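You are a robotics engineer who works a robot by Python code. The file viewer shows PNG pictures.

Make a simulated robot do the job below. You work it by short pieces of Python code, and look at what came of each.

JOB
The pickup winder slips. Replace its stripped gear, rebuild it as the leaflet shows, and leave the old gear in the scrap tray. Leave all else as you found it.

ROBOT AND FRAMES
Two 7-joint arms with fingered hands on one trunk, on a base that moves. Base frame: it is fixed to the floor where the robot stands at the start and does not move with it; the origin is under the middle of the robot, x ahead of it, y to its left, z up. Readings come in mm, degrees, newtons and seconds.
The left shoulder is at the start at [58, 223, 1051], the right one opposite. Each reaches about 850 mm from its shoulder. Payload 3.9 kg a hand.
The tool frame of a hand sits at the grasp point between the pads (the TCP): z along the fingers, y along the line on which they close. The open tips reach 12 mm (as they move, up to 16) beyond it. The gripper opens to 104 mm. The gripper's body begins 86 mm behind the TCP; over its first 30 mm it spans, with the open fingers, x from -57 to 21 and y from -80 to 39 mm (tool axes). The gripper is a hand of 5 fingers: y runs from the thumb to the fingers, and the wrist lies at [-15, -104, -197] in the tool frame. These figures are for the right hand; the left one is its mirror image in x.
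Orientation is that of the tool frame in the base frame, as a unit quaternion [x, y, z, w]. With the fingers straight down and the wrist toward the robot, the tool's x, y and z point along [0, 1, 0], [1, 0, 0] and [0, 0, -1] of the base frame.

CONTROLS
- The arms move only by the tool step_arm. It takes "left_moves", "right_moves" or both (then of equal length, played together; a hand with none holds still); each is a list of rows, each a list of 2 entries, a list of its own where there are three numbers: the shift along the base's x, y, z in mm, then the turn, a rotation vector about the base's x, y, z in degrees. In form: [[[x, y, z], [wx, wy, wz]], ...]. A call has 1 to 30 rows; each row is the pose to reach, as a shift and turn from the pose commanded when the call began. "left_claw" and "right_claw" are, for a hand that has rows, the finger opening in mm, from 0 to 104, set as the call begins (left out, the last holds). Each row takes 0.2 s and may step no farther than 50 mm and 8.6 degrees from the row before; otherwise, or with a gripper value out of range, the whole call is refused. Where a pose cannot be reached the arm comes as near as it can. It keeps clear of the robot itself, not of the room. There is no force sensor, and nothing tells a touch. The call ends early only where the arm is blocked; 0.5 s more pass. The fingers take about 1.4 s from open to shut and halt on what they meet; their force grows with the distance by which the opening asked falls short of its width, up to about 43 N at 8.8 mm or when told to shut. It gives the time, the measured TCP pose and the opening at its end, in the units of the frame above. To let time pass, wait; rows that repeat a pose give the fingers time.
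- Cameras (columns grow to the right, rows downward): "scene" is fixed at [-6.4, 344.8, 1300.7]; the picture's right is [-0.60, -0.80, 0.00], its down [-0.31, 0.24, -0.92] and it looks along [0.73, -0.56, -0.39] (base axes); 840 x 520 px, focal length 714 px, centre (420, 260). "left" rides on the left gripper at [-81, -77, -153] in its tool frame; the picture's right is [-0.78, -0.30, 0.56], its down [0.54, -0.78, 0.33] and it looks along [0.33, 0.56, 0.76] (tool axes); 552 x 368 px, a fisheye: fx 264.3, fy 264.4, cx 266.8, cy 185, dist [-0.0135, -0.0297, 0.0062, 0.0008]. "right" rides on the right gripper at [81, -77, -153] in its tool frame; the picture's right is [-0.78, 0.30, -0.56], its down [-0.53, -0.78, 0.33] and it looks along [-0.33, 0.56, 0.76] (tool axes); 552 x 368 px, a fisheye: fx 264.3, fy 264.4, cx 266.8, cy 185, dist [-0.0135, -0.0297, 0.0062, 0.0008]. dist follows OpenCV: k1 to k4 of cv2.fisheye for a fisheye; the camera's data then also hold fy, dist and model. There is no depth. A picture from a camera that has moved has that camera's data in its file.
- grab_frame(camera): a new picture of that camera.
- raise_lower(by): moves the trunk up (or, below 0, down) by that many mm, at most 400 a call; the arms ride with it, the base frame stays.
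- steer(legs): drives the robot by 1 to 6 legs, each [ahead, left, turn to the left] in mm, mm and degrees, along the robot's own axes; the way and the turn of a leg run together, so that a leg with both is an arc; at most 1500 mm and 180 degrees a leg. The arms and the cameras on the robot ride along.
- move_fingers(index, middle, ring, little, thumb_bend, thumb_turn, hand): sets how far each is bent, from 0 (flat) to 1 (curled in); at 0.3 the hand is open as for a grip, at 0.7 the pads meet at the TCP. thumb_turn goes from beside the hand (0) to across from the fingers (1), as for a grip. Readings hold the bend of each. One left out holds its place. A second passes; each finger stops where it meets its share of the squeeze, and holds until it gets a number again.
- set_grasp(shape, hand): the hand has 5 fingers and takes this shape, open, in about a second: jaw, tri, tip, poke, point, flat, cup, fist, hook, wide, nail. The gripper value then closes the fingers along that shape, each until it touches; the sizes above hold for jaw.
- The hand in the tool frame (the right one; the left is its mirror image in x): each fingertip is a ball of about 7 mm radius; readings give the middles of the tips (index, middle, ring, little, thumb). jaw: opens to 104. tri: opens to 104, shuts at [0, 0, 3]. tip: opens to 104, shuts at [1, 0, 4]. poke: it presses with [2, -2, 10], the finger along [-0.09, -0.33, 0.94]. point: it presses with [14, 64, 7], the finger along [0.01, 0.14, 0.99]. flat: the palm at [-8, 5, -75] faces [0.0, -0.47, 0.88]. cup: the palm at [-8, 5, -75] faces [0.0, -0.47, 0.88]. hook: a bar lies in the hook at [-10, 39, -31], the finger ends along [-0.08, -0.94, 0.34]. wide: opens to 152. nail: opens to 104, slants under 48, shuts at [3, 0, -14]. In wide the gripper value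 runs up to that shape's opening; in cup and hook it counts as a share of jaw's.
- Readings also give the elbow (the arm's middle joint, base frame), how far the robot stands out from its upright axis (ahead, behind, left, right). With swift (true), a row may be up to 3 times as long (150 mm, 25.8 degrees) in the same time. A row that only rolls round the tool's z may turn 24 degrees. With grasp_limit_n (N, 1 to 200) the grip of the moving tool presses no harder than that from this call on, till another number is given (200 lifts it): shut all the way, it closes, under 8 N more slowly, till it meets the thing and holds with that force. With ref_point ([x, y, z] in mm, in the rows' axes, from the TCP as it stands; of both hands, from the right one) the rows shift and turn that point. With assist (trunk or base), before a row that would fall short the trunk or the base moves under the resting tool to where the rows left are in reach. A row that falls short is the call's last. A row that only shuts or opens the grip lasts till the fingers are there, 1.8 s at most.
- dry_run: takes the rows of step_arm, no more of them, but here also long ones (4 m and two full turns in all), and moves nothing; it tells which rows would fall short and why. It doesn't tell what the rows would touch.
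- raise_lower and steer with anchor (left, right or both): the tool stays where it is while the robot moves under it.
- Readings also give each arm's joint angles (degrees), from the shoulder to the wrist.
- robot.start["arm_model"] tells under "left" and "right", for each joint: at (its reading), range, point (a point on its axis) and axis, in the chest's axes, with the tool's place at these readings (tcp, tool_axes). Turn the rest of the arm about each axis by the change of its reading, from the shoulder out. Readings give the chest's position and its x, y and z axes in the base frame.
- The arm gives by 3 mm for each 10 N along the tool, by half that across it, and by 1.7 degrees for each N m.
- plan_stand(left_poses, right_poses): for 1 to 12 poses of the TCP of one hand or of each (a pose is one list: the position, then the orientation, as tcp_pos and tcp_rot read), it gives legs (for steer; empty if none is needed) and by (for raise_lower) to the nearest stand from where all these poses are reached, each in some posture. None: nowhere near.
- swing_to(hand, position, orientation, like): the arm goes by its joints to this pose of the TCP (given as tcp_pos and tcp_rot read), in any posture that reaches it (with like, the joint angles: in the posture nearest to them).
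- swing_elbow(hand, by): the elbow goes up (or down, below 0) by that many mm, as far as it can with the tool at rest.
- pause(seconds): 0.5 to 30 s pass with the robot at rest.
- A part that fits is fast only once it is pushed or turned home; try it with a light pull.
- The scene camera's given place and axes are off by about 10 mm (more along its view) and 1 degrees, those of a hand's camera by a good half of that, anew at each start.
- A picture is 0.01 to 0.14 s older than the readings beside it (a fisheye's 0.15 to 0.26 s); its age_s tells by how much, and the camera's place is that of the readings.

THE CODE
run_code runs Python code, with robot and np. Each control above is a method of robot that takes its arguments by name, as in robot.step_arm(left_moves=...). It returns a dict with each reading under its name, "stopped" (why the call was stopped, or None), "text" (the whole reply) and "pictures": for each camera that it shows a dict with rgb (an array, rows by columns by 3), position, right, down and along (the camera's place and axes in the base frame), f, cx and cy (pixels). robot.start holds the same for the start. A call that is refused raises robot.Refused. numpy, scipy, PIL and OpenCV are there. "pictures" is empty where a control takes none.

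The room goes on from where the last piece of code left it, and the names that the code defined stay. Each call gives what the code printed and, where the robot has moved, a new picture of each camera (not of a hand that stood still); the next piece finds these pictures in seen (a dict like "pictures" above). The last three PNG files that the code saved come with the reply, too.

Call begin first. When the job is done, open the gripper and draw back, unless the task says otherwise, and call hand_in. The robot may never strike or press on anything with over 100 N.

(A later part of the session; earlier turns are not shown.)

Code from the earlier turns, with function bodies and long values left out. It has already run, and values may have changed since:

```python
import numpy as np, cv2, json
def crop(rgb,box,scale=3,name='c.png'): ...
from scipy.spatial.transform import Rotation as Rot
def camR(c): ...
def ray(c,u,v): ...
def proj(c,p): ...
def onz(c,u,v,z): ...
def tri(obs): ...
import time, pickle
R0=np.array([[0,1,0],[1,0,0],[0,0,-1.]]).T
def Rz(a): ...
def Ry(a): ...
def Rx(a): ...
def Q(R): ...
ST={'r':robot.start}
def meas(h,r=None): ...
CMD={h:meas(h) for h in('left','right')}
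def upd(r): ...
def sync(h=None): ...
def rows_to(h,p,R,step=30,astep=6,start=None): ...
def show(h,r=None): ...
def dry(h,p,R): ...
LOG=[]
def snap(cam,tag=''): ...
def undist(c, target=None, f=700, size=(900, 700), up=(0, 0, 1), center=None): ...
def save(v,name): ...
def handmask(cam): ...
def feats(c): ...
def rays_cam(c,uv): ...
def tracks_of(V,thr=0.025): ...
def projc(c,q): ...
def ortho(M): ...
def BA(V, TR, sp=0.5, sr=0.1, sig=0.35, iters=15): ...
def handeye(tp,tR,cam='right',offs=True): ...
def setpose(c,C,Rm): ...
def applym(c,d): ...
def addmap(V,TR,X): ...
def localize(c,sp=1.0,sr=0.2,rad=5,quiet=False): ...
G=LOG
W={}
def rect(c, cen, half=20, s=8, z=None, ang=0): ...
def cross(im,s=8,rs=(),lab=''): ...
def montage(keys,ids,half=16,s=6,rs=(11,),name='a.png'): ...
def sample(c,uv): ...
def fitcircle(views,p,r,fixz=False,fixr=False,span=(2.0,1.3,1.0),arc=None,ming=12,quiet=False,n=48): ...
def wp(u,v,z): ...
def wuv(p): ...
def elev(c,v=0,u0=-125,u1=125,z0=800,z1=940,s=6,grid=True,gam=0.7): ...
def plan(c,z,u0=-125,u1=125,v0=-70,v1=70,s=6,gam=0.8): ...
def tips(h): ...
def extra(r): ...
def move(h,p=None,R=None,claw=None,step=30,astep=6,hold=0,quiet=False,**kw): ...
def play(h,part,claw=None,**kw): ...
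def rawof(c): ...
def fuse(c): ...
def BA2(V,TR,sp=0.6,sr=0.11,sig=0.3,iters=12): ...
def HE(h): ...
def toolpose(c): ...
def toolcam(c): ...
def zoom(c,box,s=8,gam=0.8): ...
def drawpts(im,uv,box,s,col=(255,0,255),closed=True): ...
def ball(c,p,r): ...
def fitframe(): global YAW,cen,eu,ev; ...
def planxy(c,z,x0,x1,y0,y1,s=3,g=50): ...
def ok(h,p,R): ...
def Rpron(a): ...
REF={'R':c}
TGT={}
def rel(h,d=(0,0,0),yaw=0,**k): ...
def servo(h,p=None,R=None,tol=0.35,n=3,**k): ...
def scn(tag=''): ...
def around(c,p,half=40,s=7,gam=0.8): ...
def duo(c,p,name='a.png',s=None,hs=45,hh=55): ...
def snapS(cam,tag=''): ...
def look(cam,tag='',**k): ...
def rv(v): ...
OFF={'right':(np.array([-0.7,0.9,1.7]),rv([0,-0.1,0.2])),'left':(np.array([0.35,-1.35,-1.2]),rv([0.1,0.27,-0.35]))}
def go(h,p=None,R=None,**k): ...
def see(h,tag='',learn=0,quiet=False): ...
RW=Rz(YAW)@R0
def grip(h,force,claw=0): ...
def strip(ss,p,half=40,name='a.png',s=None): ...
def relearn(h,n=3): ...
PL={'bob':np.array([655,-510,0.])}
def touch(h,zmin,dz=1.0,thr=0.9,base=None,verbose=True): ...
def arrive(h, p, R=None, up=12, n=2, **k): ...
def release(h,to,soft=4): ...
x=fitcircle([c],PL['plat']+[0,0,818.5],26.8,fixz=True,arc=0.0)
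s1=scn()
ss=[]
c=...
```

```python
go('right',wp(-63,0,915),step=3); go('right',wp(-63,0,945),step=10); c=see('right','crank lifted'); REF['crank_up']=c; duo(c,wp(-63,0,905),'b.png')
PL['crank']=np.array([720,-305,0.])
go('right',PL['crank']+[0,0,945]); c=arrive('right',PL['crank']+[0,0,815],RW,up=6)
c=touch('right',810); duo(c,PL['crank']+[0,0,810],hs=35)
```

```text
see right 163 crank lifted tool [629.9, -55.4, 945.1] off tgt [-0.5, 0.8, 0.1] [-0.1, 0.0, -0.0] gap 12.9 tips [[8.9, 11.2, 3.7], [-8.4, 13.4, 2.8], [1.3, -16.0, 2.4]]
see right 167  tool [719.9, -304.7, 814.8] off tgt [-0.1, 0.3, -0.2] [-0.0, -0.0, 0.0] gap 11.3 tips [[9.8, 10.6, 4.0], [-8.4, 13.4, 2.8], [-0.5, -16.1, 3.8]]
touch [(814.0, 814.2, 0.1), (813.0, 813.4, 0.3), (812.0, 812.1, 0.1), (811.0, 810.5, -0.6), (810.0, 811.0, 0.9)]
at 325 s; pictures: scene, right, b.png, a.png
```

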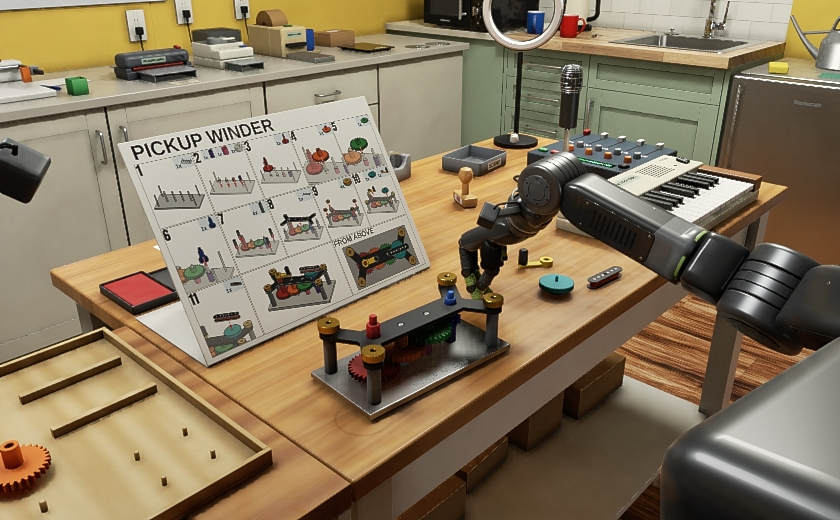

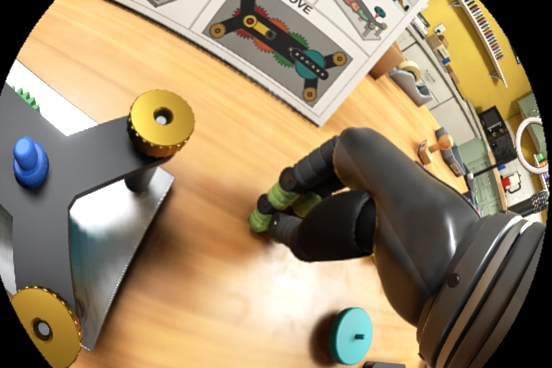

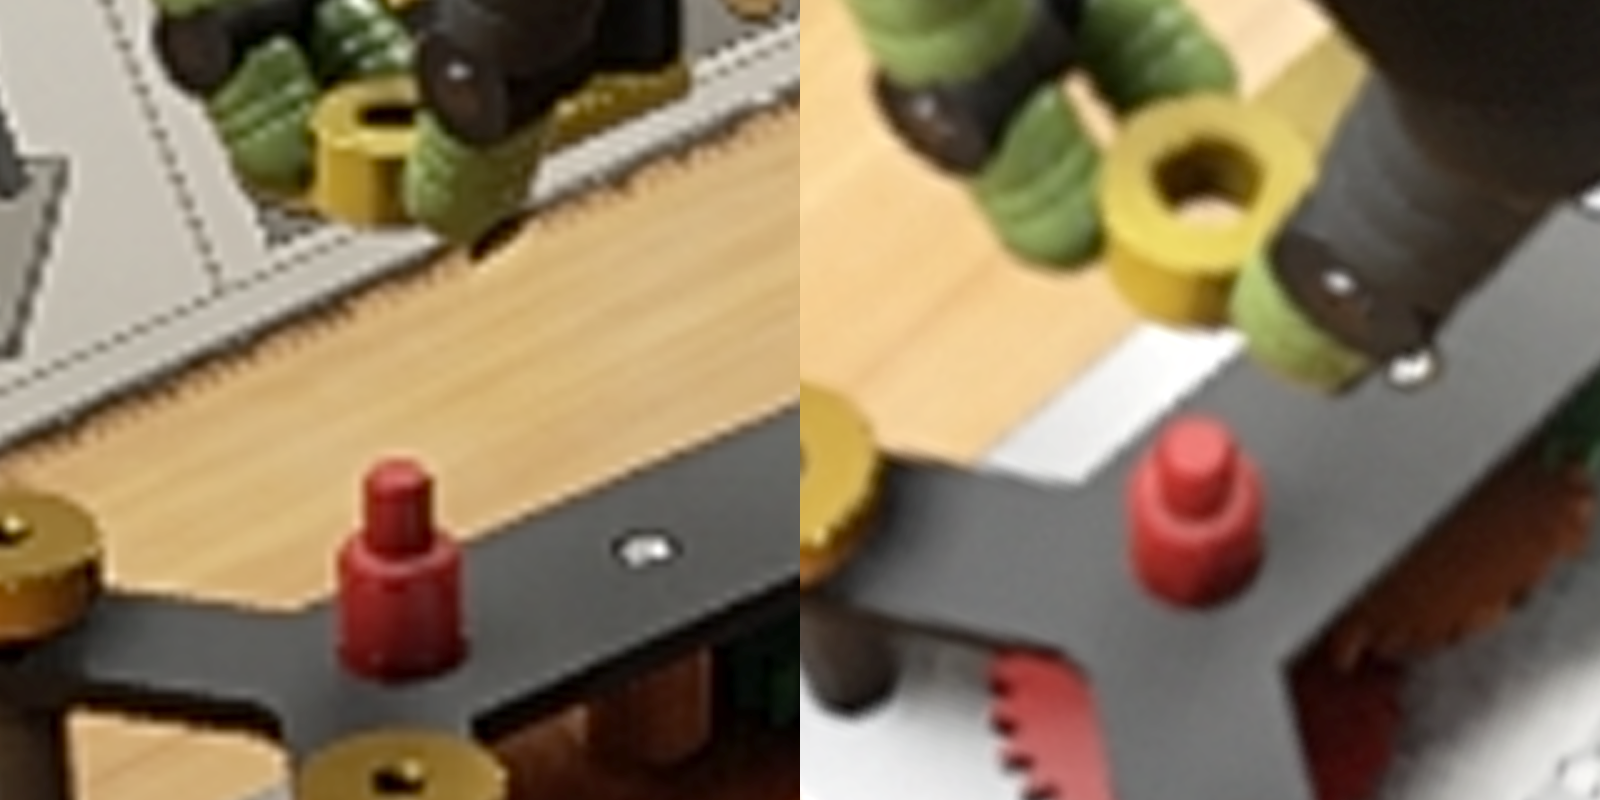

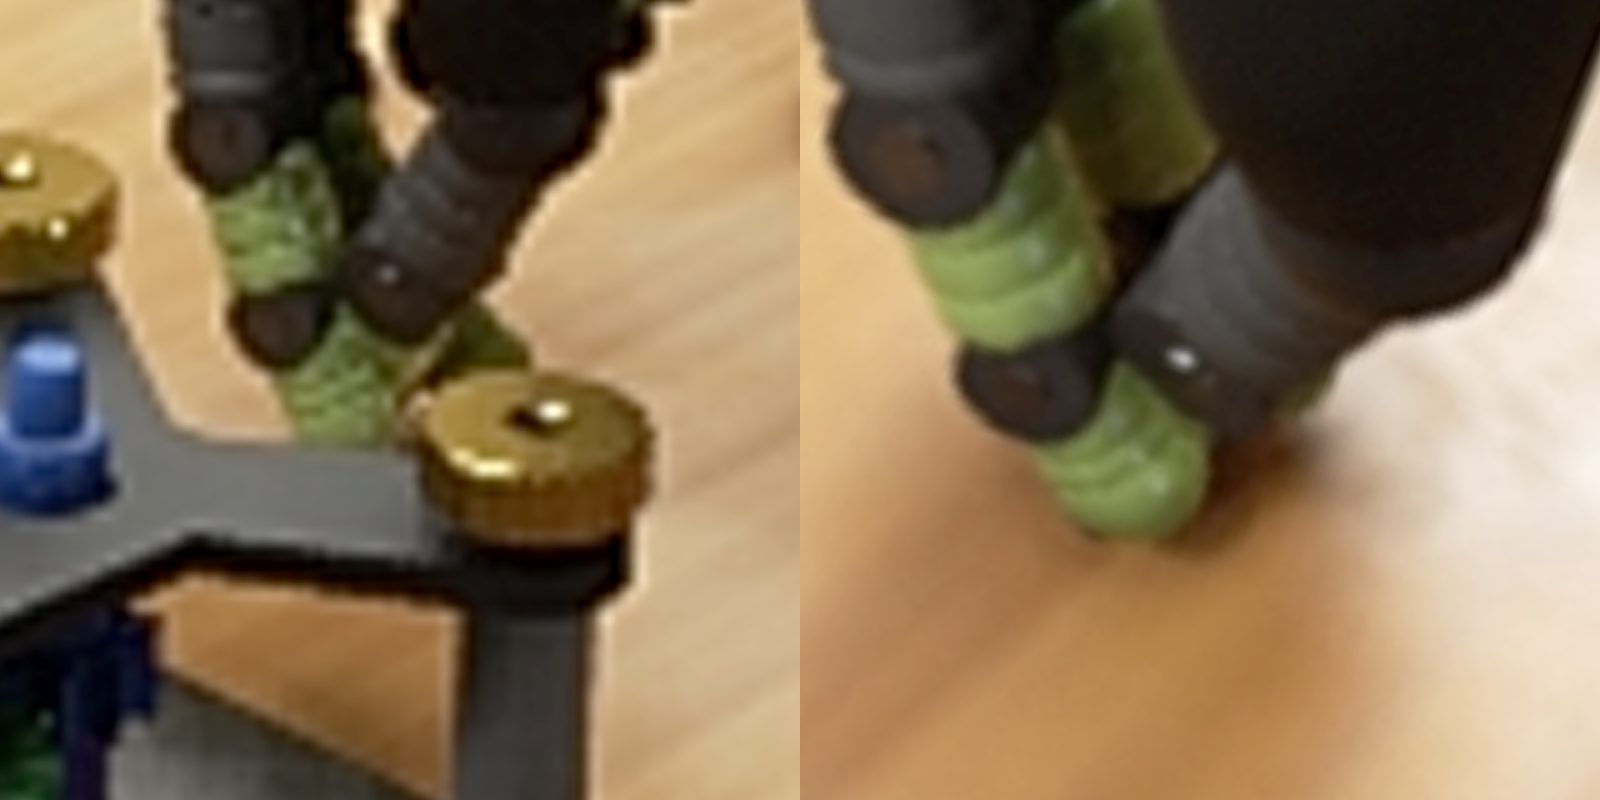

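```python
go('right',PL['crank']+[0,0,860],step=10)
ids=[c['id'] for c in LOG[159:] if c['cam']=='right']; print(ids)
ims=[]
for i in ids:
    im=zoom(G[i],(225,175,325,275),3.5); cv2.putText(im,str(i),(3,14),0,0.5,(255,255,255),1); ims.append(im); print(i,G[i]['P'],G[i]['tips'][[0,1,4]].tolist())
while len(ims)%5: ims.append(ims[0]*0)
save(np.vstack([np.hstack(ims[i:i+5]) for i in range(0,len(ims),5)]),'a.png')
s=scn(); print(onz(s,547,260,812),onz(s,523,251,832))
```

```text
[159, 161, 163, 165, 166, 167, 168, 169, 170, 171, 172, 173]
159 [630.  -56.1 897.7] [[9.8, 11.2, 4.0], [-7.8, 13.1, 3.6], [1.3, -14.2, 2.2]]
161 [629.8 -55.7 901. ] [[8.9, 11.2, 3.7], [-8.4, 13.4, 2.8], [1.3, -15.5, 3.5]]
163 [629.9 -55.4 945.1] [[8.9, 11.2, 3.7], [-8.4, 13.4, 2.8], [1.3, -16.0, 2.4]]
165 [ 719.9 -303.1  824.7] [[9.8, 10.6, 4.0], [-8.4, 13.4, 2.8], [-0.5, -16.1, 3.8]]
166 [ 720.1 -304.8  821.7] [[9.8, 10.6, 4.0], [-8.4, 13.4, 2.8], [-0.5, -16.1, 3.8]]
167 [ 719.9 -304.7  814.8] [[9.8, 10.6, 4.0], [-8.4, 13.4, 2.8], [-0.5, -16.1, 3.8]]
168 [ 719.9 -304.7  815.1] [[10.7, 10.9, 4.4], [-8.4, 13.4, 2.8], [1.8, -13.9, 2.2]]
169 [ 720.5 -305.   814.2] [[9.3, 11.1, 4.2], [-8.4, 13.4, 2.8], [1.8, -13.9, 2.2]]
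170 [ 720.1 -304.6  813.4] [[9.3, 11.1, 4.2], [-8.4, 13.4, 2.8], [1.8, -13.9, 2.2]]
171 [ 720.9 -304.8  812.1] [[8.5, 8.4, 2.6], [-8.4, 13.4, 3.5], [-1.8, -16.1, 1.9]]
172 [ 719.2 -305.2  810.5] [[7.4, 4.9, 1.8], [-9.0, 0.8, -1.8], [1.6, -2.8, -0.2]]
173 [ 720.3 -305.1  811. ] [[6.1, 1.9, 3.3], [-9.9, -7.4, -2.1], [-0.8, 6.9, -1.0]]
[ 750.2 -475.9  812. ] [ 768.3 -436.8  832. ]
at 327 s; pictures: scene, right, a.png
```

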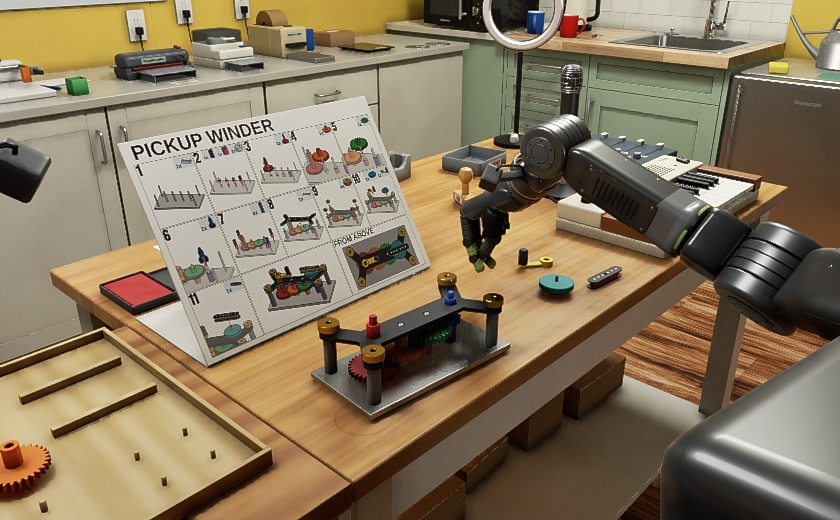

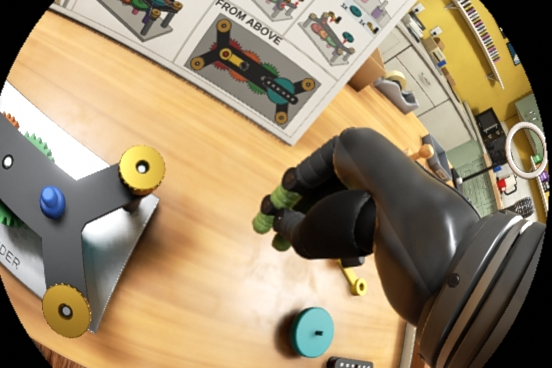

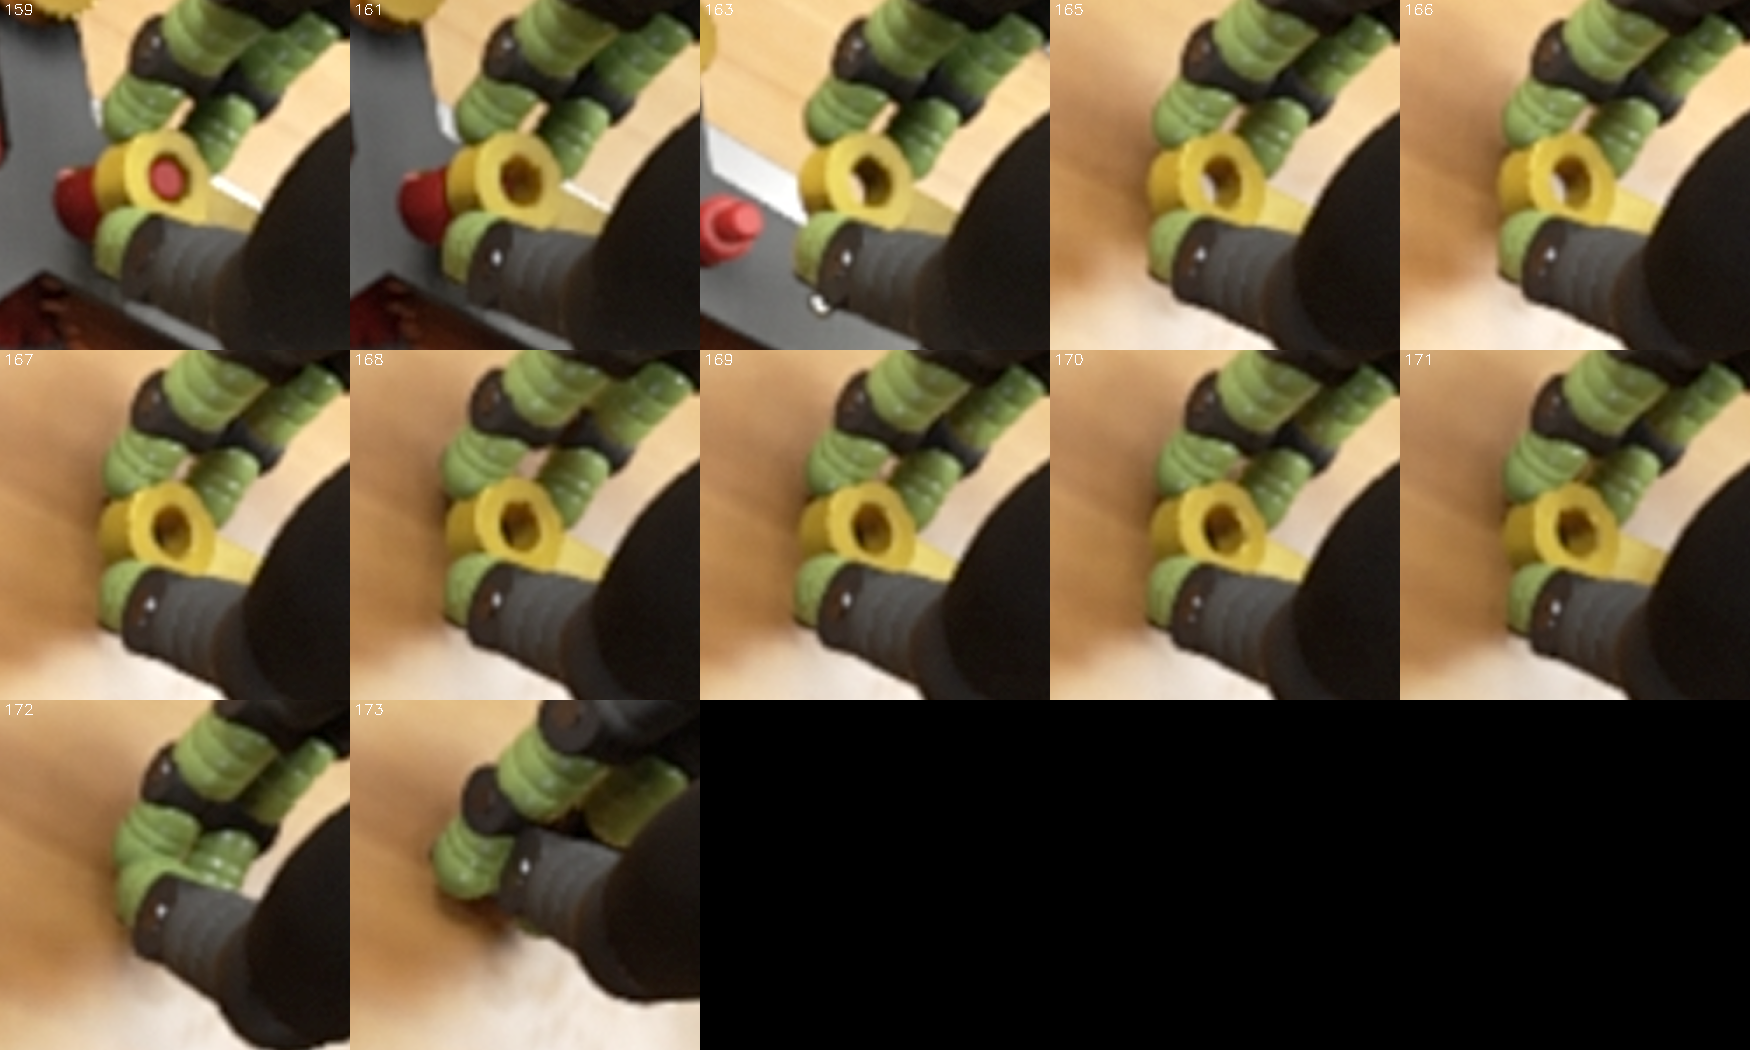

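```python
go('right',PL['crank']+[0,0,930],claw=42); upd(robot.pause(seconds=0.5))
c=see('right'); REF['crank_tab']=c
NZ=880.5
def nutp(k,z=NZ): return np.r_[W[k][:2],z]
go('right',nutp('nFR',930),Rz(-50)@R0)
c=arrive('right',nutp('nFR'),up=14); s0=duo(c,nutp('nFR',876),'a.png',hs=35,hh=45)
grip('right',14); c=see('right','nut gripped'); s1=scn()
ss=[s0,s1]
for d in (1.5,1.5):
    rel('right',[0,0,d],step=1); c=see('right'); ss.append(scn())
strip(ss,nutp('nFR',850),52,'b.png')
```

```text
see right 176  tool [719.3, -305.5, 930.0] off tgt [-0.7, -0.5, -0.0] [-0.1, 0.0, 0.0] gap 41.6 tips [[8.7, 28.4, 3.7], [-8.0, 28.4, 4.3], [-0.1, -28.7, 3.3]]
see right 179  tool [602.6, -219.4, 880.2] off tgt [0.3, 0.9, -0.3] [0.1, -0.0, 0.1] gap 41.6 tips [[8.7, 28.4, 3.7], [-8.0, 28.4, 4.3], [-0.1, -28.7, 3.3]]
see right 181 nut gripped tool [602.8, -219.6, 880.0] off tgt [0.5, 0.6, -0.5] [0.1, -0.0, 0.1] gap 19.0 tips [[9.4, 15.1, 3.9], [-8.5, 15.5, 3.5], [0.8, -17.4, 3.0]]
see right 183  tool [602.9, -219.7, 880.5] off tgt [0.6, 0.5, -1.5] [0.1, -0.0, 0.1] gap 19.0 tips [[9.4, 15.1, 3.9], [-8.5, 15.5, 3.5], [0.8, -17.4, 3.0]]
see right 185  tool [602.7, -219.6, 881.1] off tgt [0.4, 0.7, -2.4] [0.1, -0.0, 0.2] gap 18.6 tips [[9.4, 15.1, 3.9], [-8.5, 15.5, 3.5], [0.8, -17.4, 3.0]]
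at 340 s; pictures: scene, right, a.png, b.png
```

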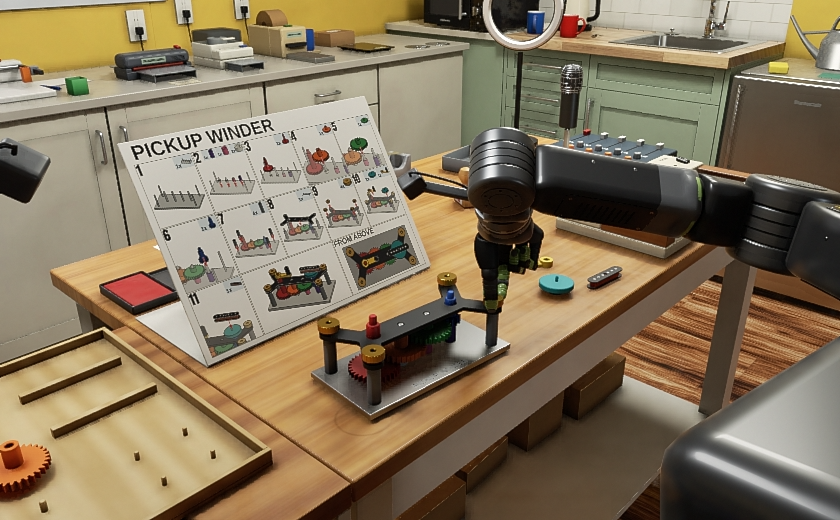

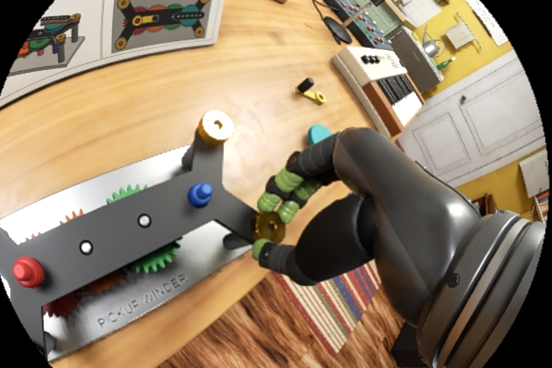

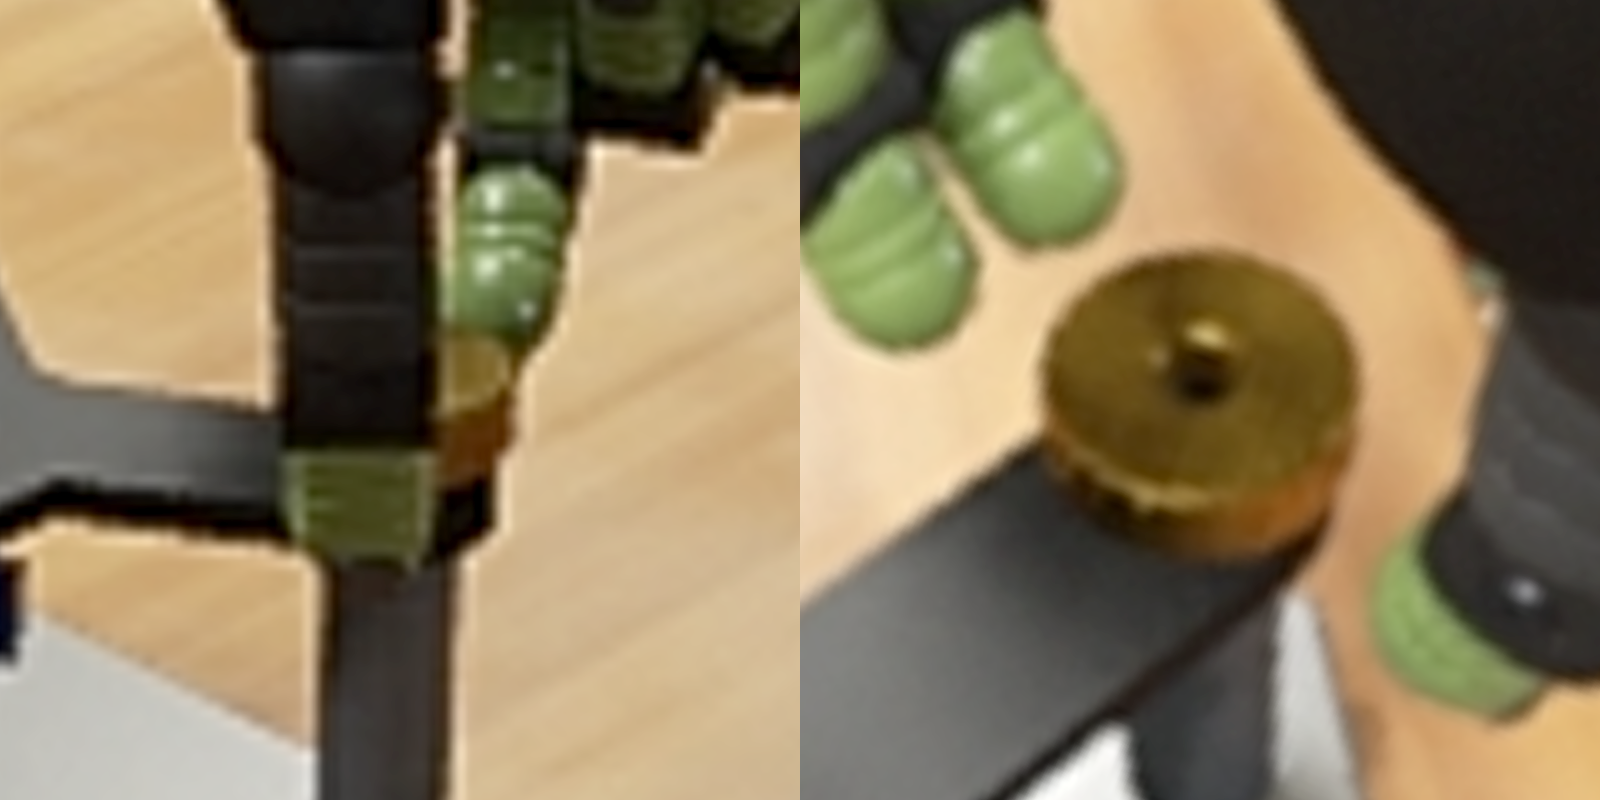

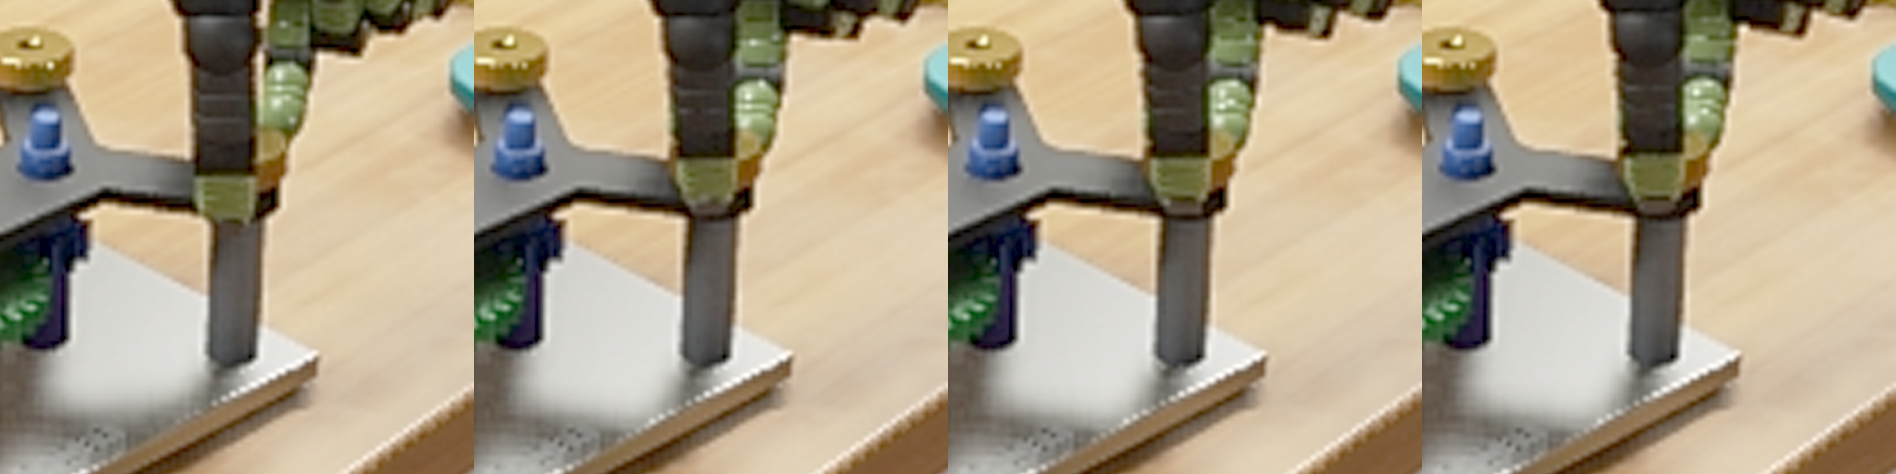

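```python
go('right',nutp('nFR',881.0))
ss=[]
for y in (-25,10,60):
    go('right',nutp('nFR',881.3),Rz(y)@R0,astep=5); c=see('right'); ss.append(scn())
strip([s0]+ss,nutp('nFR',850),52,'b.png')
ims=[zoom(x,(225,175,325,275),4.5) for x in LOG[-7:] if x['cam']=='right']; save(np.hstack([zoom(G[181],(225,175,325,275),4.5)]+ims[-3:]),'a.png')
```

```text
see right 187  tool [602.5, -220.9, 880.4] off tgt [0.1, -0.6, -0.9] [-0.3, 0.3, -0.2] gap 19.3 tips [[8.1, 16.6, 2.8], [-9.4, 14.5, 4.1], [2.2, -17.3, 2.8]]
see right 189  tool [602.4, -220.1, 880.6] off tgt [0.1, 0.1, -0.7] [0.1, 0.1, -0.1] gap 19.0 tips [[8.9, 14.9, 3.1], [-9.3, 14.2, 2.8], [-1.7, -16.9, 2.4]]
see right 191  tool [603.2, -220.2, 880.6] off tgt [0.9, -0.0, -0.7] [-0.1, 0.0, -0.1] gap 19.3 tips [[7.9, 16.6, 2.8], [-7.8, 14.6, 3.1], [-0.8, -16.1, 2.7]]
at 349 s; pictures: scene, right, b.png, a.png
```

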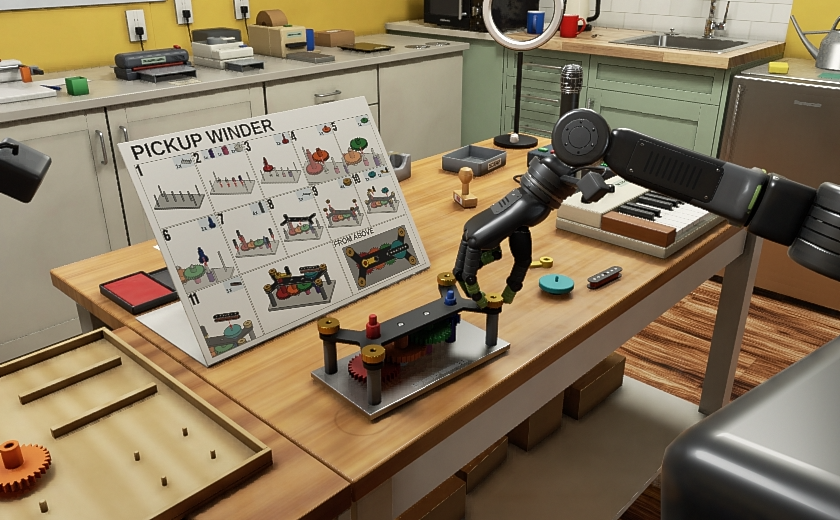

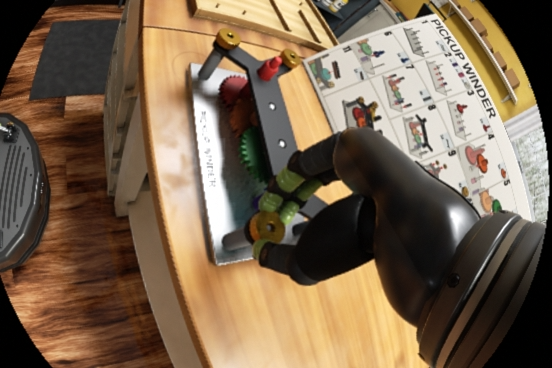

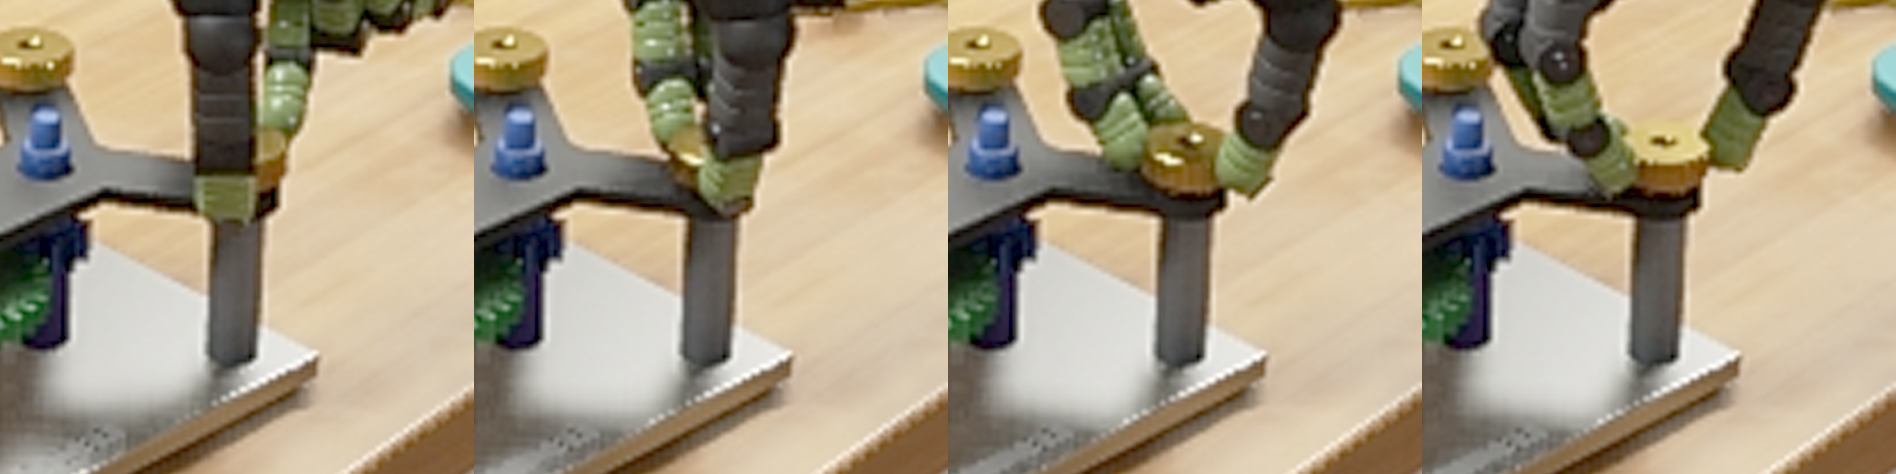

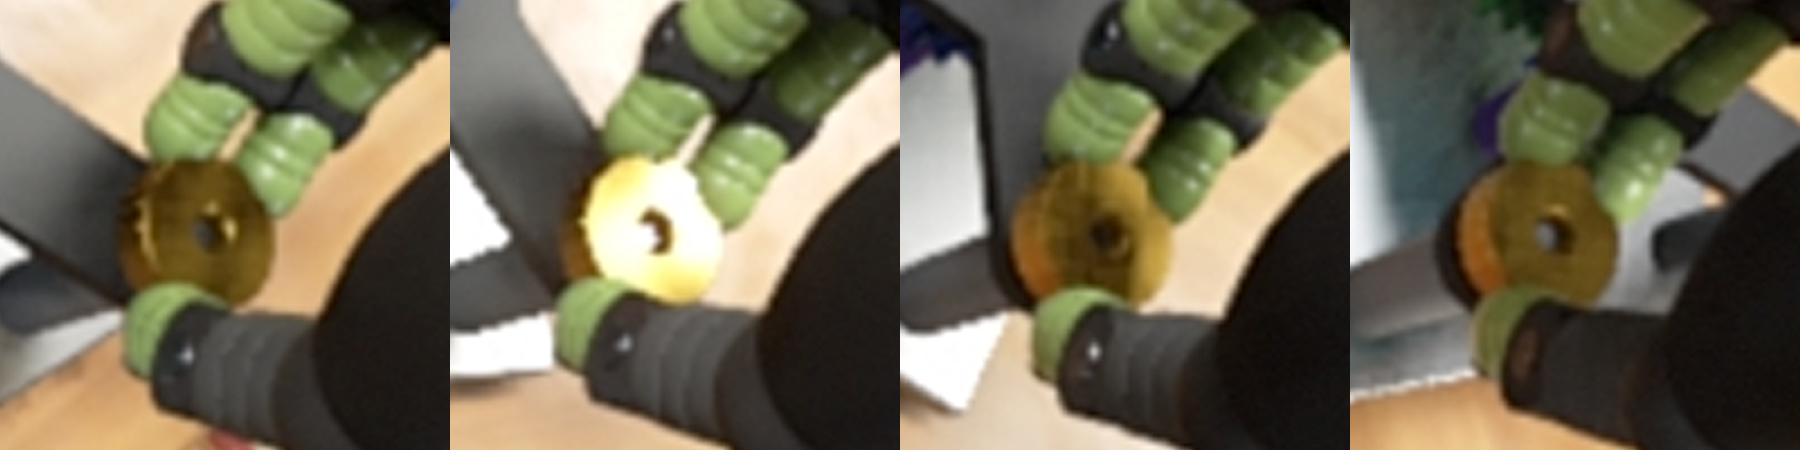

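```python
release('right',42); go('right',nutp('nFR',915),step=10); c=see('right'); s=scn()
def vshift(sa,sb,p,half=(13,9)):
    # image shift of the patch around p between two scene pictures, in mm of height
    u,v=proj(sa,p); k=(proj(sa,p+[0,0,1])-[u,v])
    U,Vv=np.meshgrid(np.arange(-half[0],half[0]+.1,0.5),np.arange(-half[1],half[1]+.1,0.5)); uv=np.c_[U.ravel()+u,Vv.ravel()+v]
    A=sample(sa,uv); best=[]
    ds=np.arange(-3,12,0.05); sc=[]
    for d in ds:
        B=sample(sb,uv+k*d); sc.append(np.corrcoef(A.ravel(),B.ravel())[0,1])
    return round(float(ds[np.argmax(sc)]),2),round(max(sc),2)
for k in ['nFR','nFL','nBL']: print(k,vshift(REF['scene'],s,nutp(k,878),(11,7)))
strip([REF['scene'],s],nutp('nFR',870),25,'a.png',s=16)
```

```text
see right 193  tool [603.5, -219.8, 915.1] off tgt [1.1, 0.4, 0.1] [-0.1, 0.0, -0.1] gap 41.6 tips [[7.4, 27.7, 3.9], [-8.8, 27.9, 4.0], [0.6, -28.6, 3.0]]
nFR (0.45, np.float64(0.97))
nFL (-0.0, np.float64(1.0))
nBL (-0.0, np.float64(1.0))
at 354 s; pictures: scene, right, a.png
```

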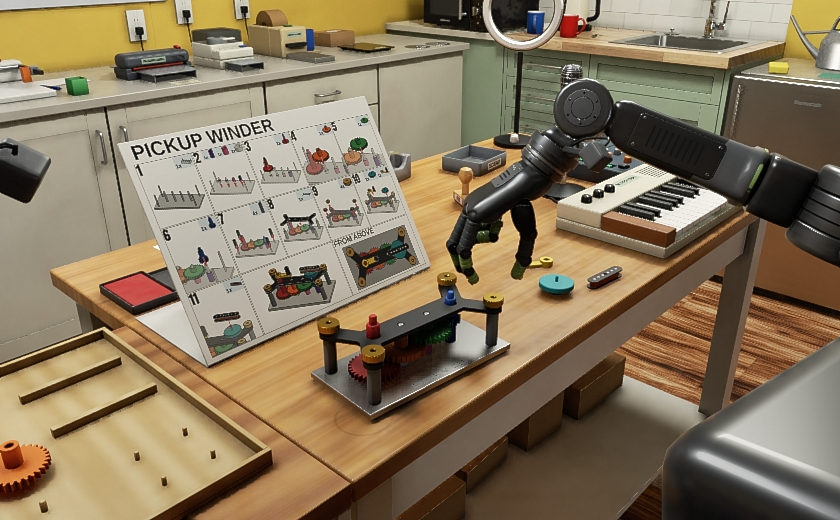

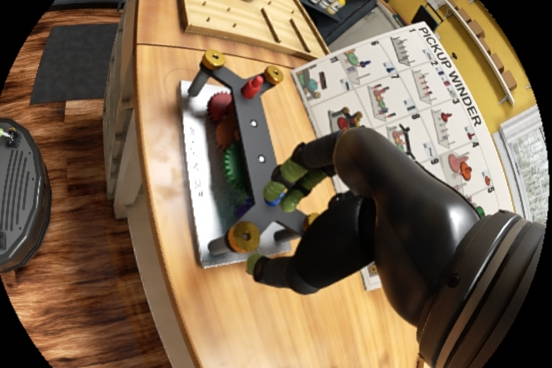

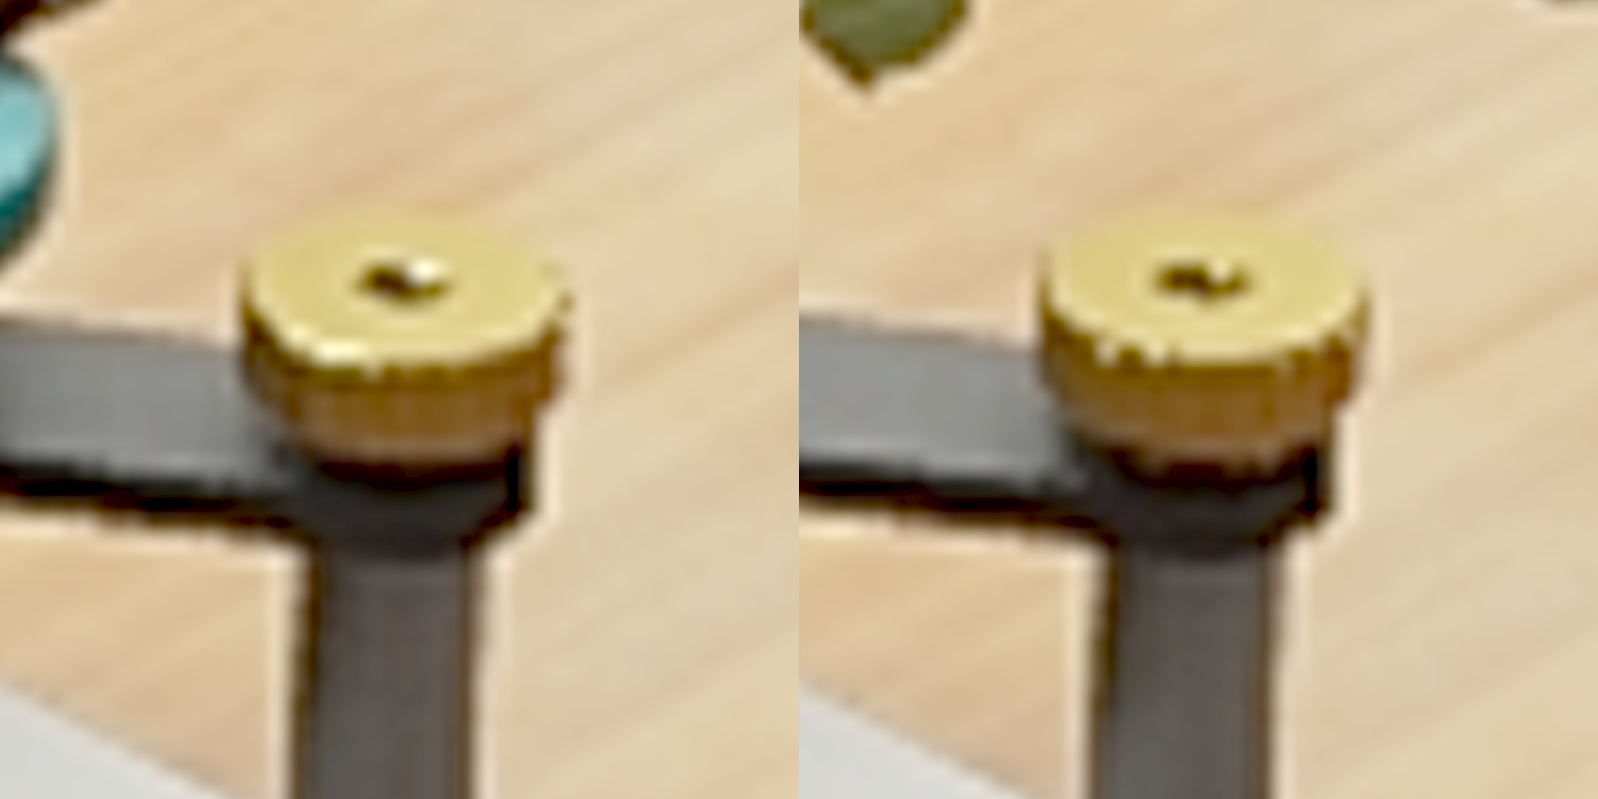

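```python
def yawR(y): return Rz(y)@R0
def turn(h,y0,y1,p0,p1,astep=7):
    # roll about the vertical from yaw y0 to y1 (may exceed 180), going from p0 to p1
    n=int(np.ceil(abs(y1-y0)/140))
    for i in range(1,n+1): go(h,p0+(p1-p0)*i/n,yawR(y0+(y1-y0)*i/n),astep=astep)
PITCH=1.4
TURNED={'nFR':110,'nFL':0,'nBL':0,'nBR':0}
def unscrew(k,y0,y1,nmax,h='right',force=14):
    for i in range(nmax):
        z0=NZ+0.2+PITCH*TURNED[k]/360; z1=z0+PITCH*(y1-y0)/360+0.3
        yc=np.degrees(np.arctan2(TGT[h][1][1,1],TGT[h][1][0,1]))
        turn(h,yc,y0,TGT[h][0],nutp(k,z0+(0 if TGT[h][0][2]<890 else 15)),astep=8)
        c=see(h,learn=0.5,quiet=True); go(h,nutp(k,z0),step=5)
        grip(h,force); turn(h,y0,y1,nutp(k,z0),nutp(k,z1)); TURNED[k]+=y1-y0
        c0=see(h,quiet=True); rel(h,[0,0,2]); c=see(h,quiet=True); e=c['P'][2]-TGT[h][0][2]
        print(k,'turned',TURNED[k],'res',np.round(c0['P']-c0['tgt'][0],1),'pull res',round(e,1),'tips',c['tips'][[0,1,4]].tolist())
        if e>-1.0:
            rel(h,[0,0,1.5]); c=see(h,quiet=True); e=c['P'][2]-TGT[h][0][2]; print('  2nd pull',round(e,1))
            if e>-1.0: return True
        go(h,nutp(k,z1-0.3)); release(h,42)
    return False
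t0=time.time(); free=unscrew('nFR',-60,90,3); print(free,time.time()-t0)
if not free:
    go('right',nutp('nFR',915),step=10); c=see('right')
s=scn()
for k in ['nFR','nFL','nBL']: print(k,vshift(REF['scene'],s,nutp(k,878),(11,7)))
strip([REF['scene'],s],nutp('nFR',870),25,'a.png',s=16)
```

```text
nFR turned 260 res [-0.4  0.7 -0.9] pull res -2.4 tips [[8.7, 14.8, 5.3], [-8.8, 14.3, 4.3], [0.5, -17.9, 2.4]]
nFR turned 410 res [-0.   0.8 -1. ] pull res -2.5 tips [[9.4, 14.8, 4.6], [-8.8, 15.6, 3.6], [-1.8, -17.7, 3.0]]
nFR turned 560 res [-0.3 -0.3 -1. ] pull res -2.6 tips [[8.7, 15.1, 4.0], [-9.3, 15.7, 3.0], [-0.7, -16.9, 3.2]]
False 222.38409447669983
see right 204  tool [601.8, -219.5, 914.1] off tgt [-0.5, 0.8, -0.9] [0.1, 0.1, -0.0] gap 42.4 tips [[8.5, 27.9, 3.5], [-9.1, 28.2, 3.8], [0.4, -30.6, 3.2]]
nFR (1.65, np.float64(0.97))
nFL (-0.0, np.float64(1.0))
nBL (-0.0, np.float64(1.0))
at 409 s; pictures: scene, right, a.png
```

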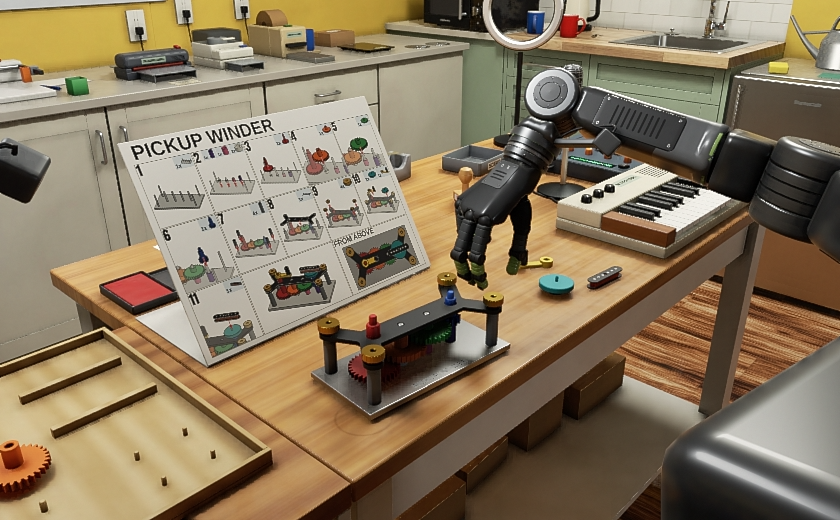

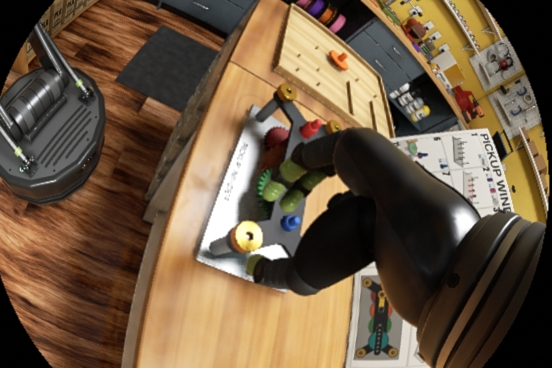

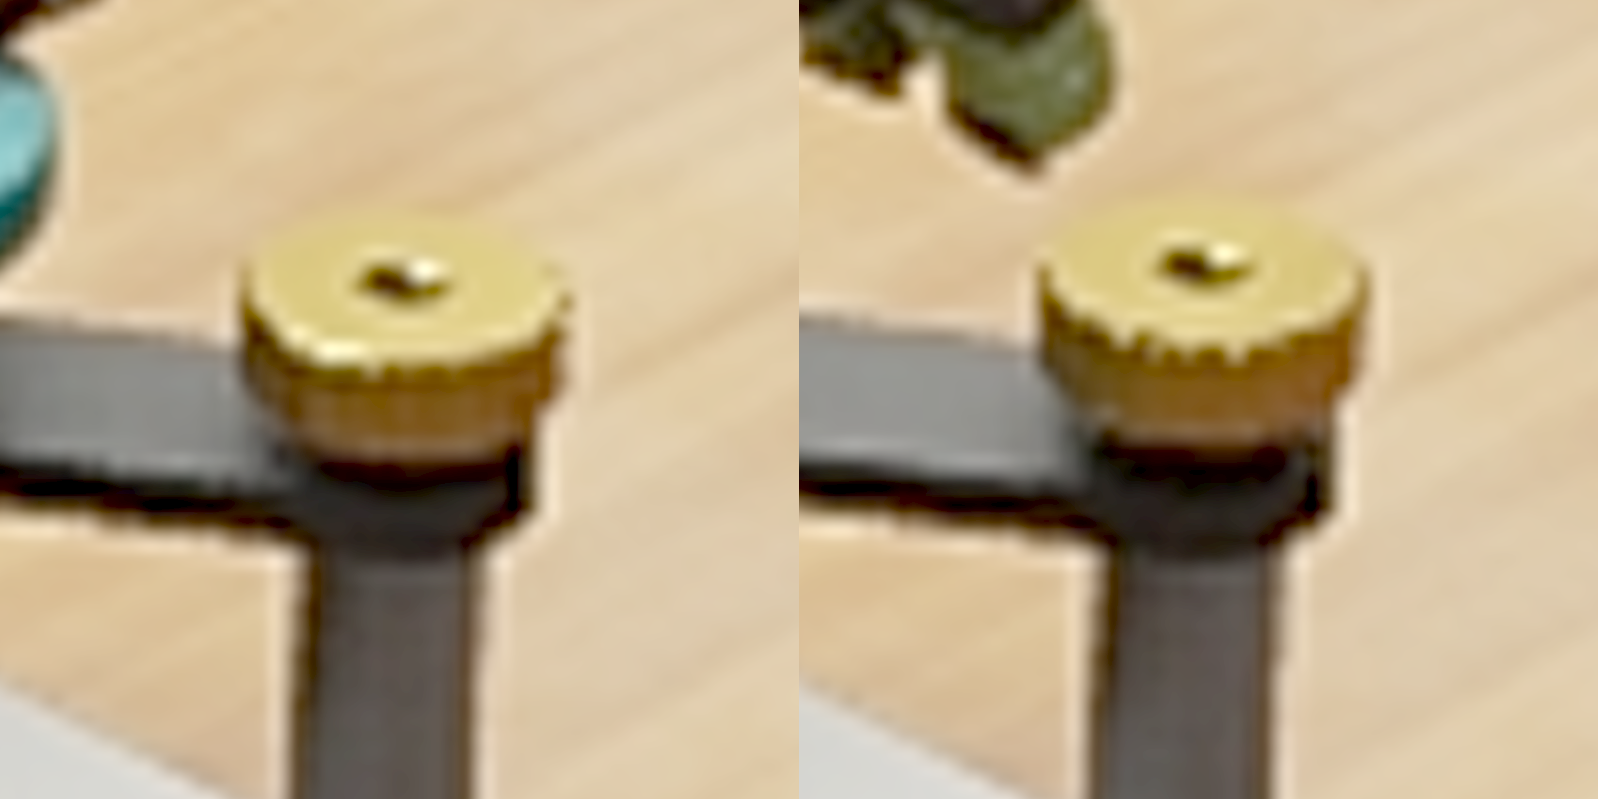

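```python
PITCH=1.0
def curyaw(h): return np.degrees(np.arctan2(TGT[h][1][1,1],TGT[h][1][0,1]))
def roll(h,y1,p1=None,astep=8.3,lift=0,claw=None,**kw):
    # one call: turn about the vertical to yaw y1 while going to p1; 'lift' mm more in a last row
    y0=curyaw(h); p0=TGT[h][0].copy(); p1=p0 if p1 is None else np.array(p1,float)
    n=max(1,int(np.ceil(abs(y1-y0)/astep))); rows=[]
    for i in range(1,n+1):
        p=p0+(p1-p0)*i/n-OFF[h][0]; R=yawR(y0+(y1-y0)*i/n)@OFF[h][1].T
        rows.append((p,R))
    if lift: rows.append((p+[0,0,lift],R))
    for j in range(0,len(rows),20):
        part=[[list(map(float,p-CMD[h][0])),list(map(float,np.degrees(Rot.from_matrix(R@CMD[h][1].T).as_rotvec())))] for p,R in rows[j:j+20]]
        play(h,part,claw,**kw)
    TGT[h]=(p1+[0,0,lift],yawR(y1))
def unscrew(k,y0,y1,nmax,h='right',force=14,test_from=0):
    for i in range(nmax):
        z0=NZ+0.2+PITCH*TURNED[k]/360; z1=z0+PITCH*(y1-y0)/360
        high=TGT[h][0][2]>z0+8
        roll(h,y0,nutp(k,z0+(15 if high else 0)))
        if high or i%3==0: c=see(h,learn=0.5,quiet=True); go(h,nutp(k,z0),step=5)
        go(h,claw=0,grasp_limit_n=force); TURNED[k]+=y1-y0; test=TURNED[k]>=test_from
        roll(h,y1,nutp(k,z1),lift=2.2 if test else 0)
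        if test:
            c=see(h,quiet=True); e=c['P'][2]-TGT[h][0][2]
            print(k,'turned',TURNED[k],'pull res',np.round(c['P']-TGT[h][0],1),'gap',ST['r'][h+'_finger_gap'])
            if e>-1.1:
                rel(h,[0,0,2]); c=see(h,quiet=True); e=c['P'][2]-TGT[h][0][2]; print('  2nd pull',round(e,1))
                if e>-1.3: return True
            go(h,nutp(k,z1))
        go(h,claw=40)
    return False
for y in (-80,-70,110): print(ok('right',nutp('nFR'),yawR(y)))
t0=time.time(); free=unscrew('nFR',-60,100,5); print(free,time.time()-t0)
if not free:
    go('right',nutp('nFR',915),step=10); c=see('right')
s=scn()
for k in ['nFR','nFL','nBL']: print(k,vshift(REF['scene'],s,nutp(k,878),(11,7)))
strip([REF['scene'],s],nutp('nFR',870),25,'a.png',s=16)
```

```text
every row is in reach
every row is in reach
every row is in reach
nFR turned 720 pull res [-0.   0.5 -2.4] gap 18.1
nFR turned 880 pull res [ 0.   0.4 -2.7] gap 18.8
nFR turned 1040 pull res [-0.8  0.4 -2.7] gap 16.7
nFR turned 1200 pull res [ 0.6  0.3 -2.4] gap 18.5
nFR turned 1360 pull res [-0.2  0.1 -2.2] gap 17.0
False 207.0039427280426
see right 213  tool [601.4, -220.4, 914.5] off tgt [-0.9, -0.2, -0.5] [0.0, 0.0, -0.0] gap 37.9 tips [[8.5, 26.6, 2.9], [-9.5, 26.6, 5.0], [0.4, -28.1, 3.8]]
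nFR (3.8, np.float64(0.88))
nFL (-0.0, np.float64(1.0))
nBL (-0.0, np.float64(1.0))
at 483 s; pictures: scene, right, a.png
```

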